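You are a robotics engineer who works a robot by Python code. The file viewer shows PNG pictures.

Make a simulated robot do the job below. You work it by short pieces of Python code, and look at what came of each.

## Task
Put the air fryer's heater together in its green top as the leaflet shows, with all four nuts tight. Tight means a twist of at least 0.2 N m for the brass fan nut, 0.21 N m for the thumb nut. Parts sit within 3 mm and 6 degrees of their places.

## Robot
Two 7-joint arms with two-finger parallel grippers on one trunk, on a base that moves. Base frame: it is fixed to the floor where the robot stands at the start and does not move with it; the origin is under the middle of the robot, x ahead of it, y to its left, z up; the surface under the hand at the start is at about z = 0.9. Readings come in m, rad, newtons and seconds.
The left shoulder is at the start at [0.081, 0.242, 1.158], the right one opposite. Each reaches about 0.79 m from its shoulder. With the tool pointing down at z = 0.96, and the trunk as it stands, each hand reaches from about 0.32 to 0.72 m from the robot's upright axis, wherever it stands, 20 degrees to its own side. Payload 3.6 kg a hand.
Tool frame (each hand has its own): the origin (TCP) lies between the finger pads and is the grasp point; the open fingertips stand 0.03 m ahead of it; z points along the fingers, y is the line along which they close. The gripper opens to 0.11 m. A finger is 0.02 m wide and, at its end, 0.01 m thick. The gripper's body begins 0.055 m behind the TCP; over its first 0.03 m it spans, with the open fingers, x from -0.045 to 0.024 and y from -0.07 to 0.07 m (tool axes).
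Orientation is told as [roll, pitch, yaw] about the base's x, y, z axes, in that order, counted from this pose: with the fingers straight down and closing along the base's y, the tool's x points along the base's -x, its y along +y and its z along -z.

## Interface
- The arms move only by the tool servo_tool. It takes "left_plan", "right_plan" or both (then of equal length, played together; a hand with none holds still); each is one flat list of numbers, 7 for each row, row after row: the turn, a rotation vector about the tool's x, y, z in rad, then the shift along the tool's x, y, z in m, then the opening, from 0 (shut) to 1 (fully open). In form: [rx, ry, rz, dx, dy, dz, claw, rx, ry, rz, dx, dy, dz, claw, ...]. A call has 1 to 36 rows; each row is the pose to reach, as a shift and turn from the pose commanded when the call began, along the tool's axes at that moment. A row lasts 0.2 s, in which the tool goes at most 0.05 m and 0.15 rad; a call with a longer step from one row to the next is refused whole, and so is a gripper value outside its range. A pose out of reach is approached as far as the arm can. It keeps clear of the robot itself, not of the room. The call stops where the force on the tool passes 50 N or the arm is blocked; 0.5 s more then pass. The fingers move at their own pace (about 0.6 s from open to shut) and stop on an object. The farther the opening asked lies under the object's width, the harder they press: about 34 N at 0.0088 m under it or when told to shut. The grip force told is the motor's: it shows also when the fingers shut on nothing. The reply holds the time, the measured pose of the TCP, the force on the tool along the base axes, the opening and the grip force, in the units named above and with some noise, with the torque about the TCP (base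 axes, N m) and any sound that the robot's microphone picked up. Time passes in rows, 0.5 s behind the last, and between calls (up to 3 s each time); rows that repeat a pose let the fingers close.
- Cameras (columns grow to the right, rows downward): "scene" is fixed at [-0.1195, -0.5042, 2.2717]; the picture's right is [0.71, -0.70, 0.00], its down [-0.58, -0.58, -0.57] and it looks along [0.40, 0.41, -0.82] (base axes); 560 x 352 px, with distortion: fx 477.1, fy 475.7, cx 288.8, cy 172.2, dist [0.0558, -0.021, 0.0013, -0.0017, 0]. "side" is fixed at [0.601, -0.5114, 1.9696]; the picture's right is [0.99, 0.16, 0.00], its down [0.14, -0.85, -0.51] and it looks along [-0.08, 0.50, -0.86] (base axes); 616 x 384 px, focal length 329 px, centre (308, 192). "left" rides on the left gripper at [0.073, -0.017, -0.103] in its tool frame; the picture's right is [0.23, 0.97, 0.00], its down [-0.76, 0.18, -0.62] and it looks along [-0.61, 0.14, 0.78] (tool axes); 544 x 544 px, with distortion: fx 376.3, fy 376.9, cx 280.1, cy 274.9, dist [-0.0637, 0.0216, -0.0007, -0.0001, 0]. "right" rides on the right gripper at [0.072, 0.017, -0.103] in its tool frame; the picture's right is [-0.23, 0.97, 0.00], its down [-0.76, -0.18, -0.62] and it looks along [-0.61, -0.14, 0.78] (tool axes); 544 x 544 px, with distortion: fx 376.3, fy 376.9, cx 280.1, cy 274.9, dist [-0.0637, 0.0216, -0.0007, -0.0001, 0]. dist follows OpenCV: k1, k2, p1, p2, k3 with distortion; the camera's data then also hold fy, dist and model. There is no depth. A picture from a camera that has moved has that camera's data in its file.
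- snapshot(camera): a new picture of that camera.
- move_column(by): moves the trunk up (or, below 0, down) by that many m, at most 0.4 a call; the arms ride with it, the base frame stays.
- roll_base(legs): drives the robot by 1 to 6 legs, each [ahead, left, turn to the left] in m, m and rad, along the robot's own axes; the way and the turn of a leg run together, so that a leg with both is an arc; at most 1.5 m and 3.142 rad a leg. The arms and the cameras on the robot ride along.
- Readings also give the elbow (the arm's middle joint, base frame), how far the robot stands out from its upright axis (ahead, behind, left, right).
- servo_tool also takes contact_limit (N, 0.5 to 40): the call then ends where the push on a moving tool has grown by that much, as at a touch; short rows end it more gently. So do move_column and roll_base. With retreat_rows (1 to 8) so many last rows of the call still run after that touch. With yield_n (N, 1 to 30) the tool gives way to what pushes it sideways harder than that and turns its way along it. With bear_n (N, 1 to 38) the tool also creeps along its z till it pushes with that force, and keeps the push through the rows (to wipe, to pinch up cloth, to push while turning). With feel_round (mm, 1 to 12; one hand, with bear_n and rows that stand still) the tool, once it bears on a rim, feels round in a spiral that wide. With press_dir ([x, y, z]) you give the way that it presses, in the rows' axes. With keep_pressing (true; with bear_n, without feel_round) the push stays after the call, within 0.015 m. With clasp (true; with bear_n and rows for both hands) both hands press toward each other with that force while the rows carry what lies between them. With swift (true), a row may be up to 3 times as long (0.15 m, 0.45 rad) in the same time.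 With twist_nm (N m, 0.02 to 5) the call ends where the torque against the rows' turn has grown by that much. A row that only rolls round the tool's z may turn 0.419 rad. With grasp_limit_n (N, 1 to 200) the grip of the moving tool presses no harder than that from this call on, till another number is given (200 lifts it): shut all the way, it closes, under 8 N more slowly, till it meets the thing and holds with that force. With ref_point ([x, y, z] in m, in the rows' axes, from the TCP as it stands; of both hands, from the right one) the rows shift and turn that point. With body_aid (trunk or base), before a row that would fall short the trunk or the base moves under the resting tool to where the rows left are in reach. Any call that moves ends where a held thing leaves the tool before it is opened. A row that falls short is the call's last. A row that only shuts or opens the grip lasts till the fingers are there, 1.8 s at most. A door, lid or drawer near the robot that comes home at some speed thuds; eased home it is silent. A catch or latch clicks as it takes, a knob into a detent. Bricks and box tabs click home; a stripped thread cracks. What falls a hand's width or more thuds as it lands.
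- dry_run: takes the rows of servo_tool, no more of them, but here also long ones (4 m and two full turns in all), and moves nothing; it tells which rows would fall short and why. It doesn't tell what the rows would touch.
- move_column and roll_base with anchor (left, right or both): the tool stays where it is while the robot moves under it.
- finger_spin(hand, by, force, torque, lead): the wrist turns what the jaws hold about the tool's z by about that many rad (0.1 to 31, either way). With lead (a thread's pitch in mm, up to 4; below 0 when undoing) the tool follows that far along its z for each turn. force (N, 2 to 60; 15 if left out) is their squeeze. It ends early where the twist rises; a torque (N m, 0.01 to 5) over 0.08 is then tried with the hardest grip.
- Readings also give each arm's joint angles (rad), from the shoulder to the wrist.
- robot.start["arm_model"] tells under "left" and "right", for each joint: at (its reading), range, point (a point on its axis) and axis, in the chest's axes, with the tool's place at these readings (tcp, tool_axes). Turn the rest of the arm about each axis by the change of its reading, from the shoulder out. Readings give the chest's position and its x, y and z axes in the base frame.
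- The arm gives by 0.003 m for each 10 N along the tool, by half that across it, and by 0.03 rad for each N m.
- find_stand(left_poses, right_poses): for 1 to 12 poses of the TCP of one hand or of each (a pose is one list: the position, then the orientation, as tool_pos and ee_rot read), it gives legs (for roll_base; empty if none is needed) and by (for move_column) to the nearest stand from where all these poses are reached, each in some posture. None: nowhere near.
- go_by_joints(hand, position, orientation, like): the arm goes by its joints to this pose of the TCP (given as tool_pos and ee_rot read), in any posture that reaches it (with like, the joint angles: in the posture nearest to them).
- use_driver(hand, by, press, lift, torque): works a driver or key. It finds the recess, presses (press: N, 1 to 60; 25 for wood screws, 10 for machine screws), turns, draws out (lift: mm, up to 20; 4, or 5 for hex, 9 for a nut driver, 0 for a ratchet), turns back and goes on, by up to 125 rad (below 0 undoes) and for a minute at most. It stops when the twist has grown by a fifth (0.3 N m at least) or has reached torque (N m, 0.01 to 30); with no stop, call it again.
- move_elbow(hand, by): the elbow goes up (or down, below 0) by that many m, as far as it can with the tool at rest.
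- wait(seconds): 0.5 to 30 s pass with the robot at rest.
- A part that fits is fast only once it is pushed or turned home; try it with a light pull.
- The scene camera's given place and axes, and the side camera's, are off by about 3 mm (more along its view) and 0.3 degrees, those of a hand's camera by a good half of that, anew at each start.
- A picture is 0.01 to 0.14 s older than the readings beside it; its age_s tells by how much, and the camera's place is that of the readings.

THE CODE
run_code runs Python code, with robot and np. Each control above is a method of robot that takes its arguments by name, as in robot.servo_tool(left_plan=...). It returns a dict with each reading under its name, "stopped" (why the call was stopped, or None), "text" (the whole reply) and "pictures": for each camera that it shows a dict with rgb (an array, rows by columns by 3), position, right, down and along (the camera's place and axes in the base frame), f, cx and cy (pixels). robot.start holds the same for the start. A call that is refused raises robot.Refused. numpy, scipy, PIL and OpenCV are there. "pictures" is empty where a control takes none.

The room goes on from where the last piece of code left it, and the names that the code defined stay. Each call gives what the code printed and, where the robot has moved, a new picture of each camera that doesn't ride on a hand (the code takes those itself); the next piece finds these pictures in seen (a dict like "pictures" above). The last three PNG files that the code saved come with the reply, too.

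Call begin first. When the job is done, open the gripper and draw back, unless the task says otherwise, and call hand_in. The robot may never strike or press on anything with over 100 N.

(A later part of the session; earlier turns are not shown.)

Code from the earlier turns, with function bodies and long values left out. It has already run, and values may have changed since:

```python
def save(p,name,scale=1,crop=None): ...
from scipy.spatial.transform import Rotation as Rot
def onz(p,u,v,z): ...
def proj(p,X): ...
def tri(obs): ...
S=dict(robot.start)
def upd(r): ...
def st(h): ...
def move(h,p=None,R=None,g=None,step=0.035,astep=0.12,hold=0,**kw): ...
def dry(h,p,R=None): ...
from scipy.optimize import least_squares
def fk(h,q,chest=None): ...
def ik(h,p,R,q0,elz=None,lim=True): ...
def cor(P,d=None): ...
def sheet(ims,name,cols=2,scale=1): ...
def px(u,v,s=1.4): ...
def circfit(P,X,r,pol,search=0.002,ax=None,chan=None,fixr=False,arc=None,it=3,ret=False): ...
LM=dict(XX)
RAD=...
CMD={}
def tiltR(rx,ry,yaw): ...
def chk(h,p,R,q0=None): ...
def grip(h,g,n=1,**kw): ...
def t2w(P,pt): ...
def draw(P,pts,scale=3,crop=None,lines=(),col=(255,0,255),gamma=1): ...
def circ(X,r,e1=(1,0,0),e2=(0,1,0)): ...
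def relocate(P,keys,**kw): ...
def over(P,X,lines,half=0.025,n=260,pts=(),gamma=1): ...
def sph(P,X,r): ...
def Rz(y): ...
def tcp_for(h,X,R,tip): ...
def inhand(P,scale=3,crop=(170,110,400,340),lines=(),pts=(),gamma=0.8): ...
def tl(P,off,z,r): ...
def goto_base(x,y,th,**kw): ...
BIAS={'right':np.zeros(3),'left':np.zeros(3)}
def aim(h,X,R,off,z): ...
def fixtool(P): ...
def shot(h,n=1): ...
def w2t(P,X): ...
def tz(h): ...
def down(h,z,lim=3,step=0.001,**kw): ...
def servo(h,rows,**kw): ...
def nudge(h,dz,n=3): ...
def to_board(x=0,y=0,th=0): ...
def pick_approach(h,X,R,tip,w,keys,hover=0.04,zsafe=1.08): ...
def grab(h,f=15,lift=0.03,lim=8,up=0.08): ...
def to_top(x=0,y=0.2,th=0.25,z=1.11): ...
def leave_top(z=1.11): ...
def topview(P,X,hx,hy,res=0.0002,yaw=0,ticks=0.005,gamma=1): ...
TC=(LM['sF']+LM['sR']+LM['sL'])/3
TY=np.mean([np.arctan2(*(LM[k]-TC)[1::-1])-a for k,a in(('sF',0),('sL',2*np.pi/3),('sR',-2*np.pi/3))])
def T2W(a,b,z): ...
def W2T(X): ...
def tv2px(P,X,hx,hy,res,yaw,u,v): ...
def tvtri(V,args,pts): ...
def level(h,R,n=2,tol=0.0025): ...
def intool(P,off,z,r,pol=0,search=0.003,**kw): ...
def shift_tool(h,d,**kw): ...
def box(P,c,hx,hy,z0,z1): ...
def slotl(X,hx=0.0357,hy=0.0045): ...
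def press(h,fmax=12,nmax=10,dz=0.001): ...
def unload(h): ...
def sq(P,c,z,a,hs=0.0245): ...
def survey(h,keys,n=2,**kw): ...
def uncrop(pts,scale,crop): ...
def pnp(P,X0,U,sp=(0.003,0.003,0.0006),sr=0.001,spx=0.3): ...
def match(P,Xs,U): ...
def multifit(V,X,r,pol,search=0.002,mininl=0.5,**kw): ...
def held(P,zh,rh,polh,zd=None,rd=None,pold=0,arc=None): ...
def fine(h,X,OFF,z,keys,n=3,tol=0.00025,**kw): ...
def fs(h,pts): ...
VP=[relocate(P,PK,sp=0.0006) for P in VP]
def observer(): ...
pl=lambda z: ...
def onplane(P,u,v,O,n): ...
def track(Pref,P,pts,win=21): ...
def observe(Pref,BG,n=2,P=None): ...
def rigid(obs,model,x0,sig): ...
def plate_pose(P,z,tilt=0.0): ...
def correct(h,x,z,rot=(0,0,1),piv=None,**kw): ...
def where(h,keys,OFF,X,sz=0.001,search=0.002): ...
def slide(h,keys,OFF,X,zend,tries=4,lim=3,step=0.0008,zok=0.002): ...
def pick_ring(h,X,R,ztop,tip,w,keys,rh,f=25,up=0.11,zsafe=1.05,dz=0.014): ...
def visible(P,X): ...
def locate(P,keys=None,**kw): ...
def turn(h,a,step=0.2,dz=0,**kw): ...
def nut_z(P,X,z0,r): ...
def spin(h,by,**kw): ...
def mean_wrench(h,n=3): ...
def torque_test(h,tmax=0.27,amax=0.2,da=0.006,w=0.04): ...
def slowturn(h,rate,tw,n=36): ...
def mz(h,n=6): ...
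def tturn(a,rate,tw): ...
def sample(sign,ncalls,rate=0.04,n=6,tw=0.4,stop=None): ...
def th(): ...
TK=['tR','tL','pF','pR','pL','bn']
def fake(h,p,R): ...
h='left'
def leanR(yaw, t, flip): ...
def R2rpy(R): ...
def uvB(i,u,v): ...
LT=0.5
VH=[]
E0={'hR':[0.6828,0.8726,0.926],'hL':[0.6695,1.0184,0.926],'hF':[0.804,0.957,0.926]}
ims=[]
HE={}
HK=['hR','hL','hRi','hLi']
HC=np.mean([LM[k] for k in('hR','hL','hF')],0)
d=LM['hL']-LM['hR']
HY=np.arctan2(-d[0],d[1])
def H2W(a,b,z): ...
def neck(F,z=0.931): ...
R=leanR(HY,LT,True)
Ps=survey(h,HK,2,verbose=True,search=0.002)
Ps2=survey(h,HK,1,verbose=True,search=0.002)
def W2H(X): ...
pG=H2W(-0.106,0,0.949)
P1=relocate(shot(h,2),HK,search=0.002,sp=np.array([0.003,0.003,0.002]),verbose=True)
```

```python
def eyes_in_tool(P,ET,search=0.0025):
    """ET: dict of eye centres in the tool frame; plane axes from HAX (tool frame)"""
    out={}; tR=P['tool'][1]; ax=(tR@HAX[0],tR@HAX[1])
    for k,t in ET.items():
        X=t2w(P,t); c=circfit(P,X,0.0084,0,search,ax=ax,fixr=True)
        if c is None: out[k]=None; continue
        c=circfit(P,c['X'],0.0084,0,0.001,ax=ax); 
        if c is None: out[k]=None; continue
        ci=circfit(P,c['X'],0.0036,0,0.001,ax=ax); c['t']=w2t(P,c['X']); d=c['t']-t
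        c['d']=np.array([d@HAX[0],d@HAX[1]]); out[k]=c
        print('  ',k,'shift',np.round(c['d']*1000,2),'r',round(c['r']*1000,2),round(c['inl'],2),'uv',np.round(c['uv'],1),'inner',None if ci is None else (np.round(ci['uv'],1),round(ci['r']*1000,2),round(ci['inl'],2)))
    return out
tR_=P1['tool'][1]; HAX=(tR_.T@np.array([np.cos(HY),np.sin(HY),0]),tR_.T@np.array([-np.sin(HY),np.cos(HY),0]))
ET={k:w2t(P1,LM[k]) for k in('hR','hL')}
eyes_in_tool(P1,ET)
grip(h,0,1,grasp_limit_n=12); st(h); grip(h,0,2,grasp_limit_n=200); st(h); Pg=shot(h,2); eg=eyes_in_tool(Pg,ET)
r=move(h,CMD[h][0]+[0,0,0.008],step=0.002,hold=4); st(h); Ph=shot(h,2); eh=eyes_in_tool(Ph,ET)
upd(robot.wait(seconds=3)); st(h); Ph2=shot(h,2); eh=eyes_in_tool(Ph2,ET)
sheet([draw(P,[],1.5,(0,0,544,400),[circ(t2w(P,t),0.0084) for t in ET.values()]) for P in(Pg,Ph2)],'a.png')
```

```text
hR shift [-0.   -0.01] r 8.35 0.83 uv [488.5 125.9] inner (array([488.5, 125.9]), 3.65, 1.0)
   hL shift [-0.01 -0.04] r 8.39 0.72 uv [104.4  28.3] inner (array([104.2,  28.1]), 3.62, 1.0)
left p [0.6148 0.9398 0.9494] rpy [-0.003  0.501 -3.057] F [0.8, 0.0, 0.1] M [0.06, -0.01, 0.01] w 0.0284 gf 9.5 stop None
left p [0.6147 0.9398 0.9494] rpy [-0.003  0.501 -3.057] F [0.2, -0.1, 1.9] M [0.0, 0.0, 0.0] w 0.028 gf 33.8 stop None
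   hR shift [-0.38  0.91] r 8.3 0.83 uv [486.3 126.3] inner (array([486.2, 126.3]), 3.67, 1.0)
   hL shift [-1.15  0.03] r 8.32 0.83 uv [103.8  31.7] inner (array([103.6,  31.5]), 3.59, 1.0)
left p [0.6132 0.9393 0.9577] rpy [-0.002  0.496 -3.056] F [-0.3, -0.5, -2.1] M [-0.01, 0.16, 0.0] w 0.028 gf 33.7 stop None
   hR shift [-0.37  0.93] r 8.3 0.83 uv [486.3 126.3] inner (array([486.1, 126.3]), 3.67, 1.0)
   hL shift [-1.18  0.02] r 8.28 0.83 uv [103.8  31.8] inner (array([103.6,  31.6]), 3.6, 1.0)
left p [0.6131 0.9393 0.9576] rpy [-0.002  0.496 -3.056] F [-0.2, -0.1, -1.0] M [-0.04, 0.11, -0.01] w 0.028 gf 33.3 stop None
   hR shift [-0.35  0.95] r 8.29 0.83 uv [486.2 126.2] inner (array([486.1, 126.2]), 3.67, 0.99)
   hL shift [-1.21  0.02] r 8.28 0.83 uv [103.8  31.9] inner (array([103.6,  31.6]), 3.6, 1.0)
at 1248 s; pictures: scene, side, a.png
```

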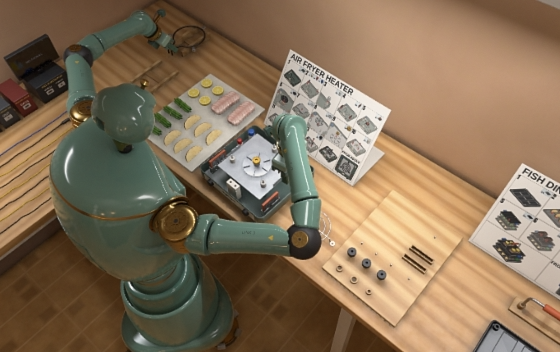

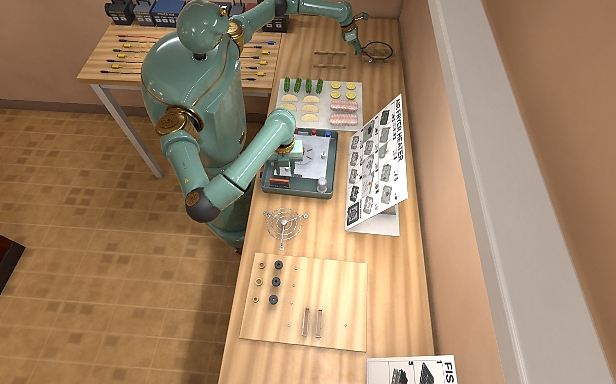

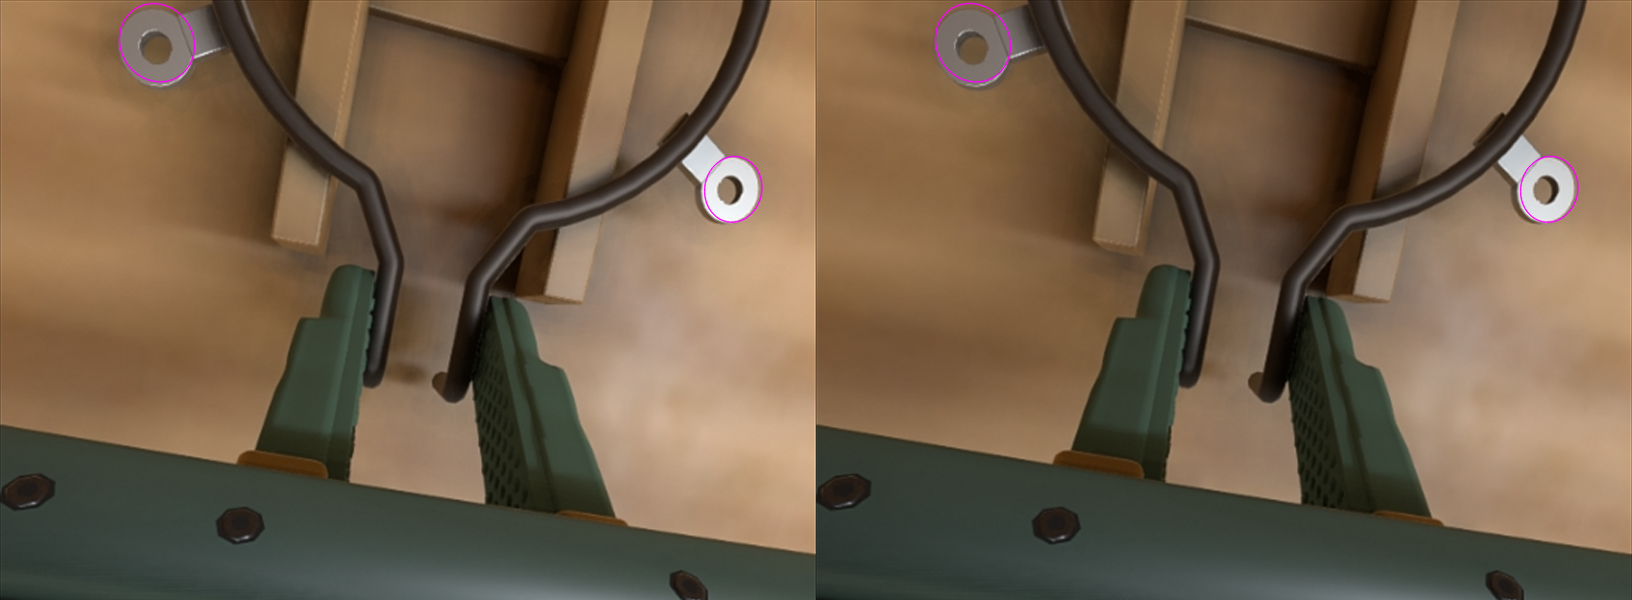

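```python
r=move(h,CMD[h][0]+[0,0,0.035],step=0.008); r=move(h,CMD[h][0]+[-0.02,-0.02,0.09],step=0.015); st(h)
Ph3=shot(h,2); eh=eyes_in_tool(Ph3,ET)
def chest_at(x,y,th):
    bx,by,bt=S['robot x, y, heading']; Rd=Rot.from_euler('z',th-bt).as_matrix()
    return np.array([x,y,0])+Rd@(np.array(S['chest position'])-[bx,by,0]),Rd@np.array(S['chest axes']).T
def ikb(h,p,R,q0,base):
    ch=chest_at(*base); cp,cR=np.array(S['chest position']),np.array(S['chest axes']).T
    M=cR@ch[1].T; q,e,el=ik(h,cp+M@(np.array(p)-ch[0]),M@R,np.array(q0)); pts=fk(h,q,ch)[2]; return q,e,pts
Rp=leanR(TY,LT,True); pP=T2W(-0.106,0,1.007)
for base in[(-0.1,0.1,0),(-0.1,0.0,0),(-0.1,0.1,-0.3),(-0.05,0.0,0),(-0.15,0.1,0),(-0.05,0.05,-0.2),(-0.08,-0.05,0.2)]:
    q,e,pts=ikb(h,pP,Rp,[2.0,1.2,-1.6,2.0,2.0,-1.6,-1.5],base); q2,e2,_=ikb(h,pP+[0,0,0.08],Rp,q,base)
    q3,e3,p3=ikb('right',[0.54,0.15,1.10],tiltR(0.3,0,TY+np.pi/2-2*np.pi),[1.9,1,-1.5,1.5,-2,2,1.5],base)
    print(base,np.round(q,2),round(e,3),np.round(q2,2),round(e2,3),'elbow',np.round(pts[3],2),'| R',np.round(q3,2),round(e3,3))
```

```text
left p [0.5948 0.9196 1.0828] rpy [-0.003  0.498 -3.055] F [1.4, 0.9, -1.3] M [-0.01, 0.15, 0.0] w 0.028 gf 33.2 stop None
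   hR shift [-0.34  0.97] r 8.27 0.83 uv [486.2 126.2] inner (array([486. , 126.2]), 3.71, 0.96)
   hL shift [-1.14  0.04] r 8.41 0.78 uv [103.7  31.7] inner (array([103.7,  31.9]), 3.65, 0.97)
(-0.1, 0.1, 0) [ 1.88  0.66 -1.77  2.26  1.64 -1.76 -0.91] 0.0 [ 2.07  0.67 -1.68  2.22  1.92 -1.81 -0.97] 0.0 elbow [0.23 0.51 1.22] | R [ 1.88 -0.29 -1.42  0.19 -1.96  1.82  1.47] 0.097
(-0.1, 0.0, 0) [ 1.83  1.03 -1.73  2.34  1.58 -1.66 -1.23] 0.0 [ 2.04  1.02 -1.65  2.31  1.89 -1.78 -1.25] 0.0 elbow [0.15 0.5  1.2 ] | R [ 1.88 -0.4  -1.57  0.25 -1.69  1.48  1.77] 0.306
(-0.1, 0.1, -0.3) [ 2.11  1.05 -2.02  2.51  1.69 -1.78 -0.75] 0.037 [ 2.34  1.07 -1.92  2.5   2.01 -1.87 -0.81] 0.0 elbow [0.28 0.51 1.24] | R [ 1.87 -0.4  -1.57  0.49 -1.61  1.28  1.79] 0.475
(-0.05, 0.0, 0) [ 1.96  1.08 -1.86  2.51  1.59 -1.68 -1.1 ] 0.016 [ 2.19  1.08 -1.76  2.49  1.93 -1.77 -1.14] 0.0 elbow [0.19 0.51 1.21] | R [ 1.91 -0.4  -1.57  0.32 -1.75  1.69  1.76] 0.111
(-0.15, 0.1, 0) [ 1.85  0.64 -1.74  2.07  1.62 -1.68 -1.09] 0.0 [ 2.02  0.64 -1.68  2.04  1.87 -1.77 -1.13] 0.0 elbow [0.19 0.51 1.21] | R [ 1.87 -0.26 -1.55  0.19 -1.73  1.54  1.56] 0.314
(-0.05, 0.05, -0.2) [ 2.39  0.99 -2.28  2.51  1.82 -1.56 -0.95] 0.223 [ 2.85  0.93 -2.43  2.51  2.08 -1.46 -1.12] 0.151 elbow [0.27 0.49 1.28] | R [ 1.91 -0.4  -1.57  0.52 -1.66  1.5   1.83] 0.248
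(-0.08, -0.05, 0.2) [ 1.8   0.92 -1.69  2.22  1.56 -1.55 -1.47] 0.0 [ 1.99  0.91 -1.62  2.19  1.85 -1.67 -1.49] 0.0 elbow [0.1  0.47 1.19] | R [ 1.88 -0.33 -1.41  0.19 -1.96  1.71  1.75] 0.125
at 1251 s; pictures: scene, side
```

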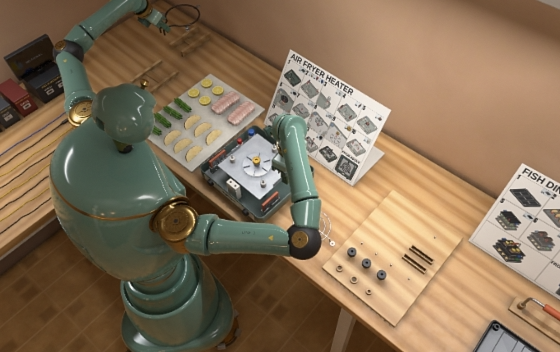

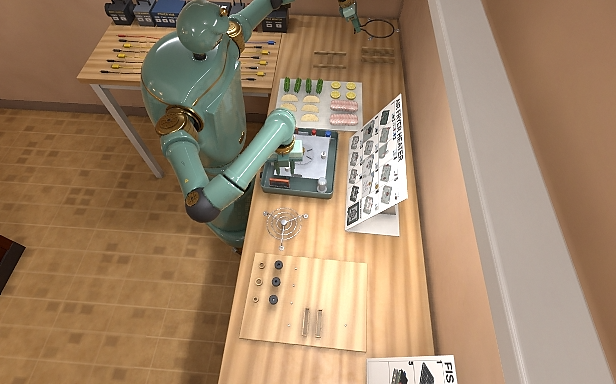

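```python
move(h,[0.55,0.80,1.10],step=0.025); move(h,[0.49,0.58,1.10],leanR(-0.03,LT,True),step=0.025); st(h); print(S['left_joint angles'])
goto_base(-0.1,0.33,-0.066); goto_base(-0.1,0.1,0.05); BIAS['left']=np.zeros(3); BIAS['right']=np.zeros(3)
st(h); st('right'); Ph4=shot(h,2); eh=eyes_in_tool(Ph4,ET)
print(dry(h,pP+[0,0,0.07],Rp),dry(h,pP,Rp))
save(draw(Ph4,[],2,(0,0,544,400)),'a.png')
```

```text
left p [0.4903 0.5814 1.0994] rpy [0.001 0.5   3.112] F [-0.1, 0.2, -1.7] M [0.0, 0.15, -0.02] w 0.028 gf 33.6 stop None
[1.801, 1.138, -1.323, 2.328, 1.986, -1.957, -1.307]
base [-0.1043, 0.3283, -0.068] None []
base [-0.1011, 0.1012, 0.057] None []
left p [0.3288 0.3889 1.0995] rpy [ 0.001  0.499 -3.056] F [1.4, 0.7, -1.0] M [-0.03, 0.16, 0.0] w 0.028 gf 33.8 stop None
right p [ 0.3362 -0.133   1.13  ] rpy [-0.003 -0.001 -1.251] F [0.5, -0.2, 0.6] M [-0.02, -0.02, -0.01] w 0.0327 gf 0.0 stop None
   hR shift [-0.27  0.95] r 8.32 0.74 uv [486.3 126. ] inner (array([485.8, 126. ]), 3.72, 0.96)
   hL shift [-1.26  0.1 ] r 8.17 0.88 uv [103.5  32. ] inner (array([103.7,  32. ]), 3.71, 0.93)
every row is in reach every row is in reach
at 1259 s; pictures: scene, side, a.png
```

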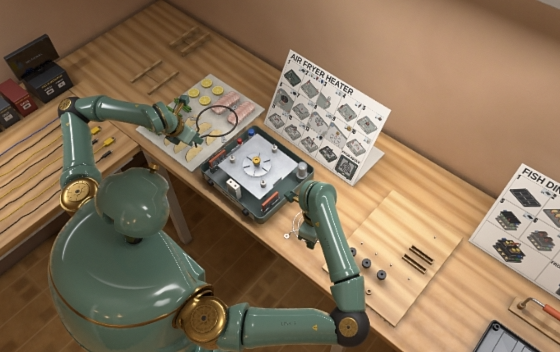

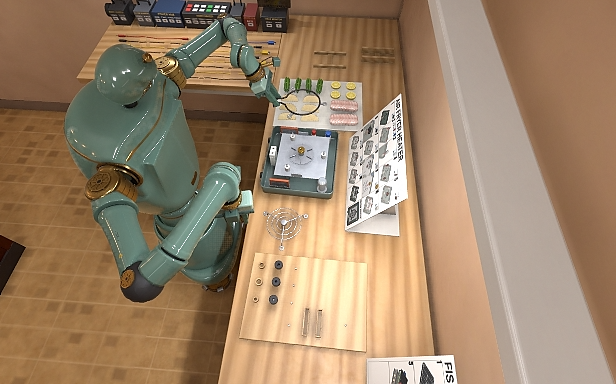

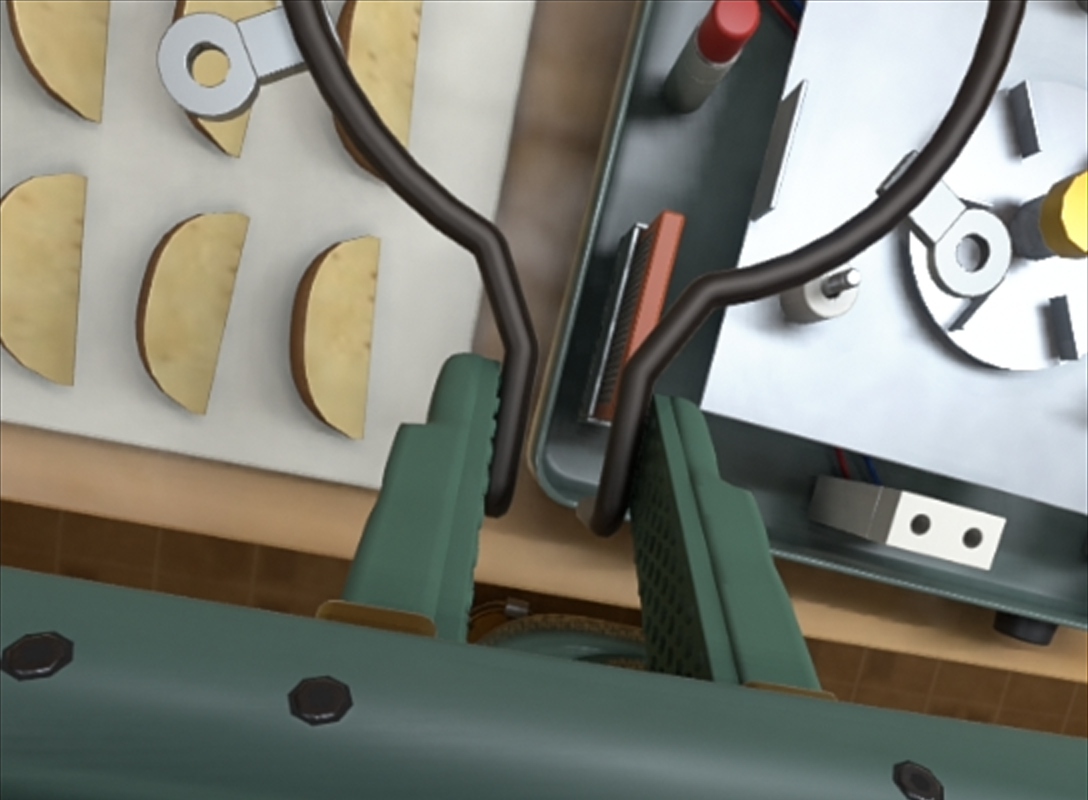

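```python
EM={'R':np.array([-0.0426,-0.0738,0]),'L':np.array([-0.0426,0.0738,0]),'F':np.array([0.0851,0,0])}
uvs=[np.array([486.2,126.25]),np.array([103.75,31.8])]
Rg=Pg['tool'][1]; Rg=Rg@Rot.from_rotvec(0.5*Rot.from_matrix(Rg.T@P1['tool'][1]).as_rotvec()).as_matrix()
def fH(x):
    Rh=Rg.T@Rot.from_euler('z',x[3]).as_matrix()
    return np.concatenate([proj(Ph2,t2w(Ph2,x[:3]+Rh@EM[k]))[0]-u for k,u in zip('RL',uvs)])
x0=np.r_[w2t(P1,HC),HY]; s=least_squares(fH,x0,x_scale=0.001); print(x0,s.x,s.fun)
PT=[s.x[:3].copy(),Rg.T@Rot.from_euler('z',s.x[3]).as_matrix()]   # part pose in the tool frame
def part_target(z,yaw=None,xy=None):
    Rw=Rot.from_euler('z',TY if yaw is None else yaw).as_matrix(); R=Rw@PT[1].T
    c=TC if xy is None else xy
    return np.array([c[0],c[1],z])-R@PT[0],R
def part_w(P,X): return t2w(P,PT[0]+PT[1]@np.array(X))
p,Rp=part_target(0.985); print(p,R2rpy(Rp))
move(h,p+[0,0,0.09],Rp,step=0.025); Ps=survey(h,TK,1,verbose=True,search=0.005)
move(h,p+[0,0,0.045]-BIAS[h],Rp,step=0.01,contact_limit=4); level(h,Rp)
Ps2=survey(h,TK,1,verbose=True,search=0.002)
sheet([draw(P,[LM[k] for k in TK],1.5,(0,0,544,400),[circ(part_w(P,EM[k]),0.0084) for k in 'RL']) for P in(Ps[0],Ps2[0])],'a.png')
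```

```text
[0.083  0.     0.0699 0.0892] [ 0.082  -0.0008  0.0703  0.0943] [ 0. -0.  0. -0.]
[0.3487 0.2331 1.0074] [-0.0013  0.4992 -3.1089]
['tR', 'pL', 'bn'] [-0.05 -0.03 -0.06 -0.03  0.11  0.07]
true-cmd [[-1.28, -1.06, 0.15]]
rpy [0.002, 0.502, -3.11]
['tR', 'pR', 'pL'] [-0.06 -0.01  0.04  0.01  0.01 -0.  ]
true-cmd [[-2.87, -0.03, 0.51]]
at 1265 s; pictures: scene, side, a.png
```

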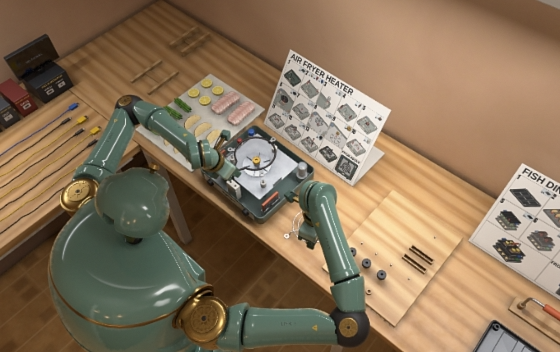

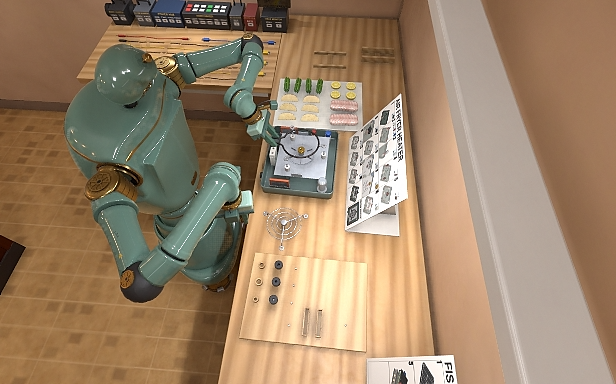

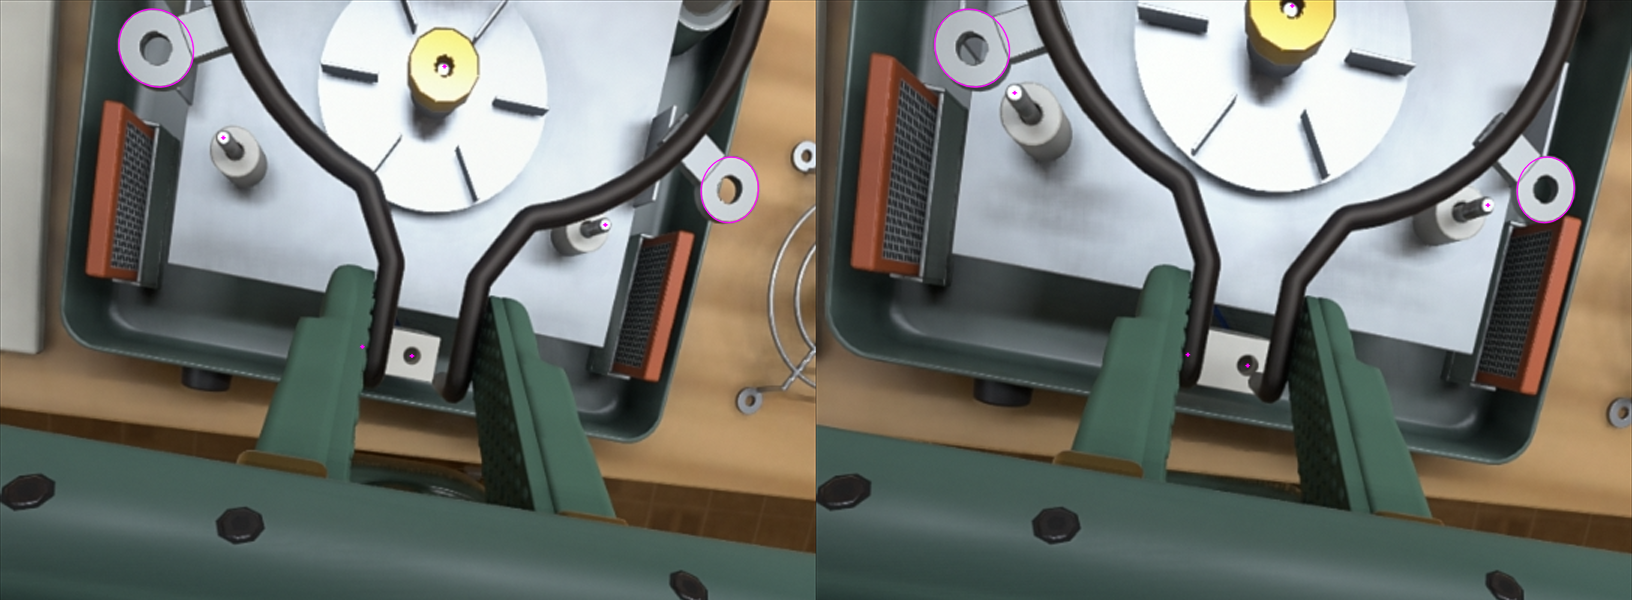

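```python
for hd,t,po in[(1.2,1.0,[0.49,0.12,1.10]),(1.1,0.9,[0.49,0.13,1.10]),(1.0,0.9,[0.48,0.13,1.10])]:
    Ro=leanR(hd,t,True); q,e,el=chk('right',po,Ro); Pf=fake('right',po,Ro)
    print(hd,np.round(q,2),round(e,3),np.round(el,2),np.round(proj(Pf,np.array([LM['pF'],LM['pR'],LM['bn'],LM['pL'],LM['tR']]))).tolist(),dry('right',po,Ro)[:160])
print(S['right_joint angles'])
```

```text
1.2 [ 1.14  0.27 -0.59  1.6  -2.42  1.55 -0.75] 0.0 [ 0.26 -0.19  1.03] [[287.0, 135.0], [176.0, 317.0], [187.0, 200.0], [102.0, 162.0], [87.0, 303.0]] every row is in reach
1.1 [ 1.2   0.24 -0.66  1.61 -2.57  1.63 -0.61] 0.0 [ 0.27 -0.18  1.05] [[271.0, 126.0], [182.0, 328.0], [175.0, 205.0], [80.0, 171.0], [85.0, 319.0]] every row is in reach
1.0 [ 1.16  0.23 -0.65  1.71 -2.71  1.68 -0.49] 0.0 [ 0.26 -0.18  1.04] [[265.0, 122.0], [196.0, 330.0], [177.0, 209.0], [76.0, 184.0], [95.0, 333.0]] every row is in reach
[1.869, 0.967, -1.283, 1.99, -2.264, 2.454, -1.71]
at 1265 s; pictures: scene, side
```

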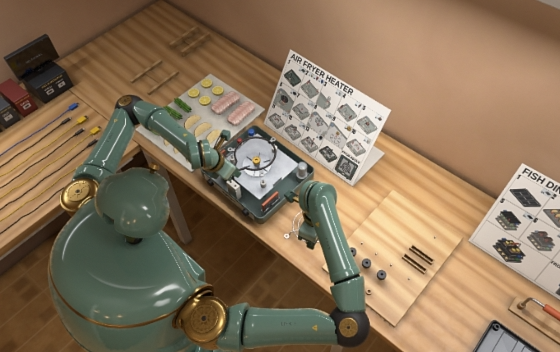

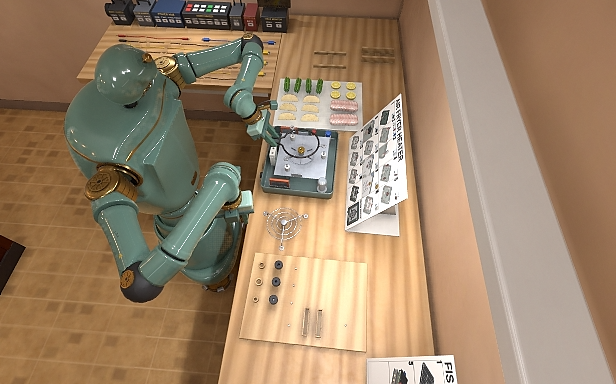

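```python
move('right',[0.46,-0.02,1.13],leanR(1.3,0.5,True),g=1.0,contact_limit=None) if False else move('right',[0.46,-0.02,1.13],leanR(1.3,0.5,True),g=1.0)
print(S['right_elbow'],S['right_joint angles'])
Ro=leanR(1.2,0.95,True); move('right',[0.485,0.11,1.11],Ro,step=0.02,hold=2); print(S['right_elbow'],S['right_joint angles']); st('right'); st('left')
Po=relocate(shot('right',2),TK,search=0.004,sp=np.array([0.003,0.003,0.002]),verbose=True); print(Po.get('off'))
Pl=relocate(shot('left',2),TK,search=0.002,sp=np.array([0.003,0.003,0.001]),verbose=True); print(Pl.get('off'))
save(draw(Po,[LM[k] for k in TK],2.5,(0,0,450,380),[circ(part_w(Pl,EM[k]),0.0084) for k in 'RLF']),'a.png')
```

```text
[0.257, -0.2824, 1.1456] [1.522, 0.618, -0.874, 1.58, -2.262, 2.059, -1.03]
[0.2613, -0.2044, 1.056] [1.215, 0.33, -0.656, 1.628, -2.374, 1.576, -0.693]
right p [0.4847 0.1103 1.1104] rpy [-0.005  0.946 -1.947] F [-0.4, 0.3, 0.1] M [0.01, 0.0, 0.03] w 0.1096 gf 0.0 stop None
left p [0.3482 0.2363 1.0529] rpy [ 0.002  0.502 -3.11 ] F [-0.2, 0.4, -0.7] M [-0.02, 0.14, -0.02] w 0.028 gf 32.8 stop None
['tL', 'pF', 'pR', 'bn'] [ 0.08  0.2  -0.03 -0.24 -0.22 -0.15  0.18  0.26]
[-0.0012  0.0001 -0.0011 -0.0008 -0.001   0.0008]
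['tR', 'pR', 'pL'] [-0.   -0.04  0.02  0.03 -0.01  0.  ]
[ 0.0005 -0.0003  0.0002  0.     -0.0001 -0.0002]
at 1269 s; pictures: scene, side, a.png
```

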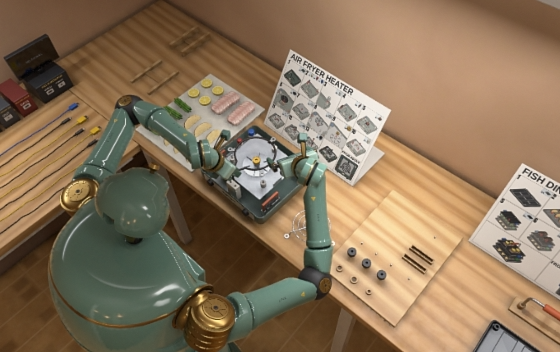

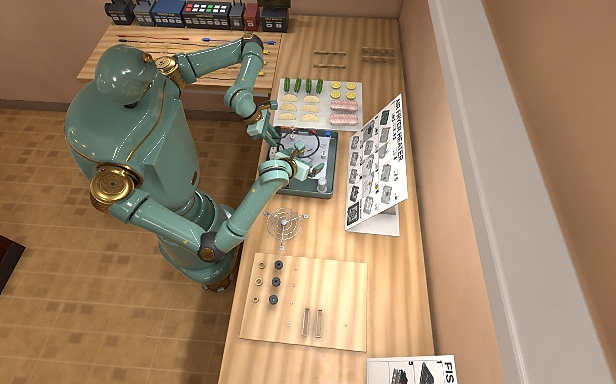

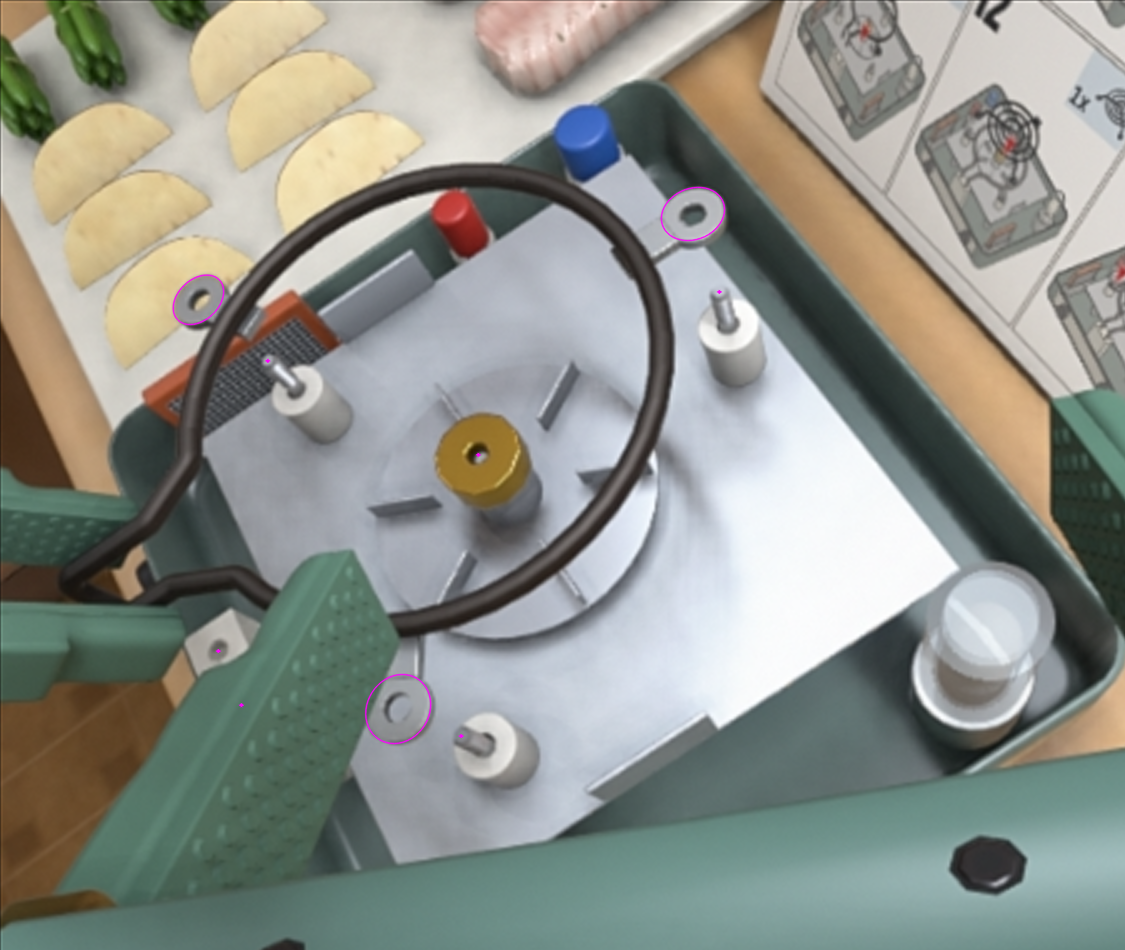

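```python
def oshot(Pref,keys,verbose=False):
    P=shot('right',2); P['pos0']=Pref['pos0'].copy(); P['R0']=Pref['R0'].copy(); P=cor(fixtool(P))
    return relocate(P,keys,search=0.0015,sp=np.array([0.0006,0.0006,0.0004]),sr=0.0005,verbose=verbose)
def fit_eye(P,X,ro=0.0084):
    best=None
    for s in(0.002,0.0035):
        c=circfit(P,X,ro,0,s,fixr=True)
        if c is None: continue
        c=circfit(P,c['X'],ro,0,0.0009)
        if c and abs(c['r']-ro)<0.0004 and (best is None or c['inl']>best['inl']): best=c
        if best and best['inl']>0.65: break
    return best if best and best['inl']>0.5 else None
def est(hh,Pref,lk,ok,ro=0.0084,verbose=True,own='RLF'):
    Pl=relocate(shot(hh,2),lk,search=0.0015,sp=np.array([0.003,0.003,0.001]),verbose=False)
    if 'off' in Pl: BIAS[hh]=Pl['tool'][0]-CMD[hh][0]; CMD[hh][2]=0
    Pr=oshot(Pref,ok)
    c0=part_w(Pl,[0,0,0]); Rw=Pl['tool'][1]@PT[1]; ob=[]
    for P,w,ks in((Pl,1. if 'off' in Pl else 0.2,own),(Pr,1.,'RLF')):
        for k in ks:
            X=c0+Rw@EM[k]
            if not visible(P,X): continue
            c=fit_eye(P,X,ro)
            if c: ob.append((P,k,c['uv'],w))
    def f(x):
        Rn=Rot.from_rotvec(x[3:]).as_matrix()@Rw
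        return np.r_[np.concatenate([(proj(P,c0+x[:3]+Rn@EM[k])[0]-u)*w/0.25 for P,k,u,w in ob]),x[:2]/0.002,x[2]/0.0007,x[3:5]/0.005,x[5]/0.01]
    s=least_squares(f,np.zeros(6),x_scale=0.001); c=c0+s.x[:3]; Rn=Rot.from_rotvec(s.x[3:]).as_matrix()@Rw
    E={k:c+Rn@EM[k] for k in EM}
    if verbose:
        print('obs',[(P['hand'][0],k) for P,k,u,w in ob],'res px',np.round(s.fun[:-6]*0.25,1),'corr',np.round(s.x*1000,1))
        print('  eye-stud mm',{k:np.round((E[k][:2]-LM['p'+k][:2])*1000,2).tolist()+[round(E[k][2]*1000,1)] for k in E},'F',S[hh+'_contact_force'],'M',S[hh+'_moment'])
    return dict(c=c,R=Rn,E=E,Pl=Pl,Pr=Pr)
def fixpose(hh,e,z,rot=True,**kw):
    Rt=Rot.from_euler('z',TY).as_matrix(); dR=Rt@e['R'].T if rot else np.eye(3); ct=np.array([TC[0],TC[1],z])
    tp=e['Pl']['tool'][0]; tn=ct+dR@(tp-e['c']); 
    print('  move',np.round((tn-tp)*1000,2),'rot',np.round(Rot.from_matrix(dR).as_rotvec()*1000,1))
    r=move(hh,CMD[hh][0]+tn-tp,dR@CMD[hh][1],**kw); CMD[hh][2]=0; return r
def showe(e,ro=0.0084):
    sheet([over(e['Pr'],e['E'][k]-[0,0,0.005],[circ(e['E'][k],ro)],0.022,pts=[LM['p'+k]],n=300) for k in 'LFR']+[over(e['Pl'],e['E'][k]-[0,0,0.005],[circ(e['E'][k],ro)],0.022,pts=[LM['p'+k]],n=300) for k in 'LR']+[over(e['Pl'],LM['tR'],[circ(LM['tR'],0.0039),circ(LM['tL'],0.0039)],0.03,n=300)],'a.png',cols=3)
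print(TC,np.mean([LM['p'+k] for k in 'RLF'],0))
e=est(h,Po,TK,TK); fixpose(h,e,1.016,step=0.003,contact_limit=3)
e=est(h,Po,TK,TK); fixpose(h,e,1.008,step=0.002,contact_limit=3)
e=est(h,Po,['tR','pR','pL'],['tL','bn','pF','pR']); showe(e)
```

```text
[0.4543 0.2374 0.9607] [0.4542 0.2374 0.9994]
obs [('l', 'R'), ('l', 'L'), ('r', 'R'), ('r', 'L'), ('r', 'F')] res px [-0.3 -0.2  0.6 -0.  -0.5 -0.3 -0.5 -0.1  0.2 -0.1] corr [ 0.1 -0.  -0.4  5.9  4.2  3.7]
  eye-stud mm {'R': [-1.01, 0.64, 1030.4], 'L': [-1.37, 0.73, 1030.9], 'F': [-1.26, 1.0, 1030.5]} F [-0.2, 0.4, -0.7] M [-0.02, 0.14, -0.02]
  move [  1.23  -0.47 -14.74] rot [-3.4 -1.2 -2.3]
obs [('l', 'R'), ('l', 'L'), ('r', 'R'), ('r', 'L'), ('r', 'F')] res px [-0.1  0.   0.1 -0.  -0.   0.  -0.1 -0.  -0.  -0.1] corr [ 0.   0.2 -0.3 -4.1  6.5  0.2]
  eye-stud mm {'R': [-0.14, 0.38, 1016.7], 'L': [0.01, 0.49, 1015.7], 'F': [-0.12, 0.29, 1015.6]} F [-0.7, 0.5, -0.8] M [0.01, 0.11, -0.01]
  move [ 0.03 -0.68 -8.53] rot [ 7.2 -4.7  1.2]
no landmarks
obs [('l', 'R'), ('l', 'L'), ('r', 'R'), ('r', 'L'), ('r', 'F')] res px [-0.2 -0.1  0.1 -0.  -0.1  0.2  0.  -0.1  0.  -0.2] corr [ 0.3  0.3 -0.9 -3.4  6.9  1. ]
  eye-stud mm {'R': [0.09, -0.0, 1007.2], 'L': [0.08, 0.11, 1007.2], 'F': [0.03, 0.05, 1006.8]} F [-0.1, -0.5, -1.8] M [0.01, 0.11, 0.01]
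at 1272 s; pictures: scene, side, a.png
```

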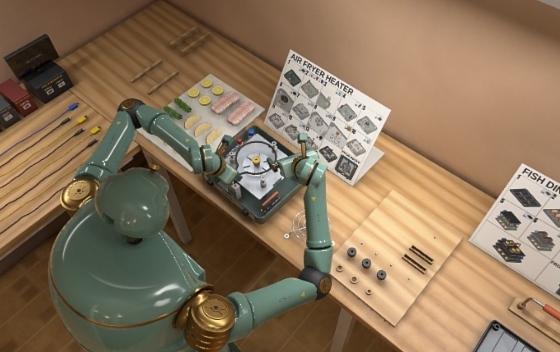

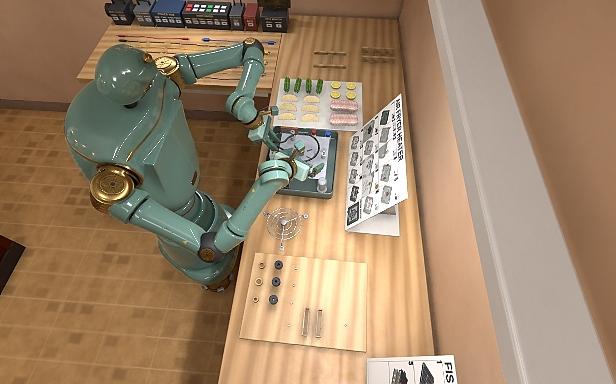

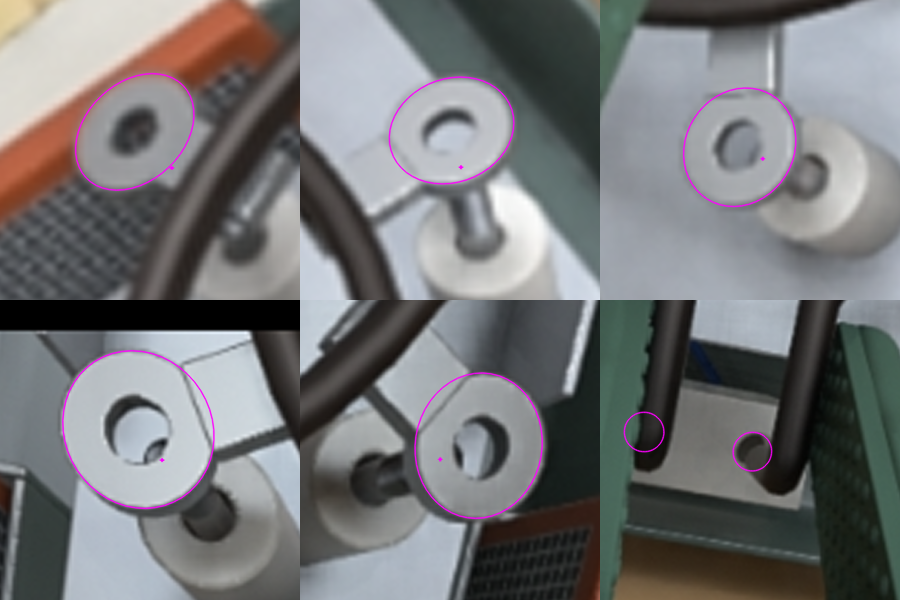

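```python
CMD[h][2]=0; r=move(h,CMD[h][0]+[0,0,-0.012],step=0.001,contact_limit=2.5,hold=2); st(h)
e=est(h,Po,['pR','pL'],['bn','pF','pR']); showe(e)
```

```text
left p [0.35   0.2326 1.0194] rpy [-0.006  0.503 -3.11 ] F [-0.5, -1.0, -1.9] M [-0.03, 0.14, -0.02] w 0.028 gf 33.6 stop None
obs [('l', 'R'), ('l', 'L'), ('r', 'R'), ('r', 'L'), ('r', 'F')] res px [-0.  -0.  -0.2  0.1 -0.1  0.3 -0.1  0.2  0.6 -0.2] corr [ 0.   0.2 -0.3 -2.6  3.   0.5]
  eye-stud mm {'R': [0.18, -0.48, 995.8], 'L': [0.16, -0.37, 996.1], 'F': [0.11, -0.41, 996.1]} F [-0.5, -1.0, -1.9] M [-0.03, 0.14, -0.02]
at 1275 s; pictures: scene, side, a.png
```

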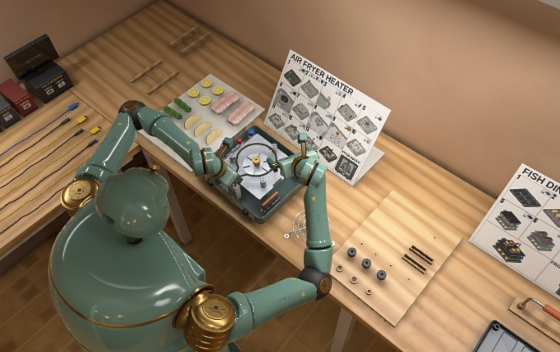

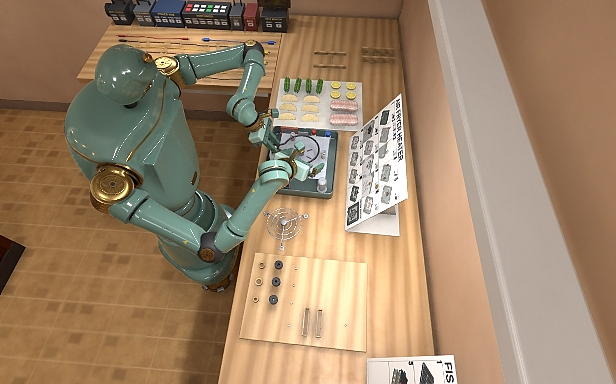

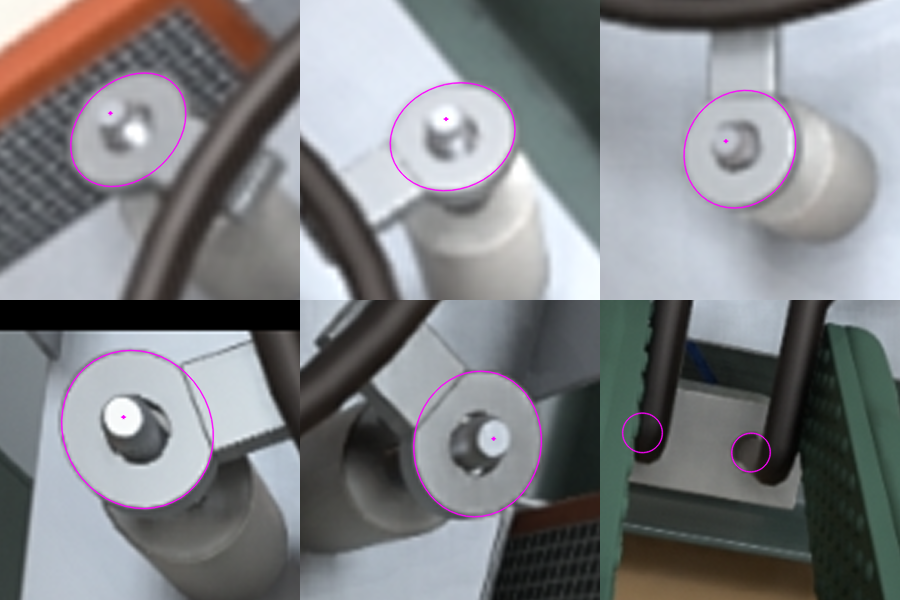

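```python
move(h,CMD[h][0]+[-0.0001,0.0004,0]); CMD[h][2]=0
r=move(h,CMD[h][0]+[0,0,-0.012],step=0.0008,contact_limit=3,hold=2); st(h)
e=est(h,Po,['pR','pL'],['bn','pF','pR']); showe(e)
```

```text
STOPPED: stopped in row 12 (left hand): the force on the tool changed by as much as was asked; the commanded pose now lies on the row's line, as far along as the tool got
left p [0.3496 0.2344 1.0115] rpy [-0.003  0.504 -3.109] F [0.5, -1.6, -2.8] M [-0.06, 0.12, 0.01] w 0.028 gf 33.4 stop stopped in row 12 (left hand): the force on the tool changed by as much as was asked; the commanded pose now lies on the row's line, as far along as the tool got
obs [('l', 'R'), ('l', 'L'), ('r', 'R'), ('r', 'F')] res px [-0.1 -0.1 -0.1  0.1 -0.2  0.4  0.3 -0.2] corr [-0.1  0.1  0.1  0.2  5.2  0.4]
  eye-stud mm {'R': [-0.27, 0.32, 989.1], 'L': [-0.22, 0.44, 989.5], 'F': [-0.3, 0.33, 989.2]} F [0.5, -1.6, -2.8] M [-0.06, 0.12, 0.01]
at 1278 s; pictures: scene, side, a.png
```

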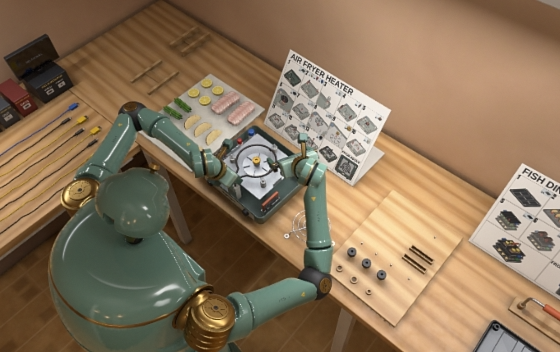

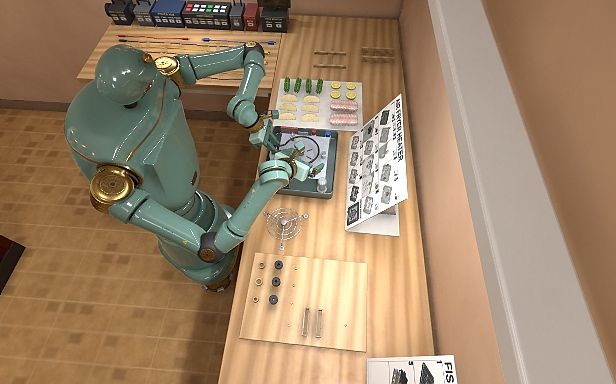

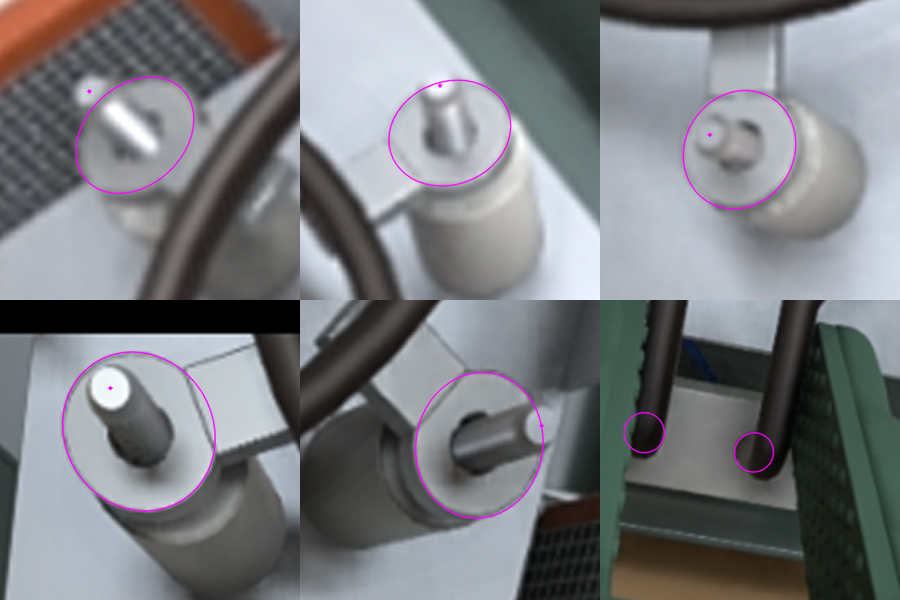

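```python
upd(robot.wait(seconds=1.0)); st(h)
move(h,CMD[h][0]+[0.0002,-0.0003,0],hold=3); st(h); CMD[h][2]=0
for k in range(6):
    nudge(h,-0.0008,4); CMD[h][2]=0
    if S[h+'_contact_force'][2]>2: break
e=est(h,Po,['pR','pL'],['bn','pF','pR']); showe(e)
```

```text
left p [0.3496 0.2344 1.0115] rpy [-0.003  0.502 -3.109] F [-0.2, -1.9, -2.4] M [-0.1, 0.13, -0.01] w 0.028 gf 32.8 stop None
left p [0.35   0.2344 1.0114] rpy [-0.005  0.502 -3.109] F [-1.0, -0.9, -1.6] M [0.0, 0.15, 0.03] w 0.028 gf 33.4 stop None
nudge -0.0008 z 1.0101 F [0.3, -0.6, -1.6] M [-0.04, 0.13, 0.01] w 0.028
nudge -0.0008 z 1.0097 F [-0.9, 0.2, -1.0] M [0.01, 0.16, -0.02] w 0.028
nudge -0.0008 z 1.0093 F [-2.1, -0.3, 0.1] M [0.0, 0.19, -0.01] w 0.028
nudge -0.0008 z 1.0089 F [-1.2, -0.1, -0.3] M [-0.02, 0.08, 0.0] w 0.028
nudge -0.0008 z 1.0069 F [-2.4, 0.2, 2.6] M [0.01, -0.01, -0.02] w 0.028
obs [('l', 'R'), ('l', 'L'), ('r', 'R'), ('r', 'L'), ('r', 'F')] res px [-0.1 -0.1  0.5 -0.2 -0.1 -0.1 -0.  -0.2 -0.9  0.1] corr [-0.   0.1 -0.  -1.8  5.2 -0.7]
  eye-stud mm {'R': [-0.26, 0.32, 986.6], 'L': [0.14, 0.44, 986.6], 'F': [-0.11, 0.03, 987.2]} F [-2.4, 0.2, 2.6] M [0.01, -0.01, -0.02]
at 1285 s; pictures: scene, side, a.png
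```

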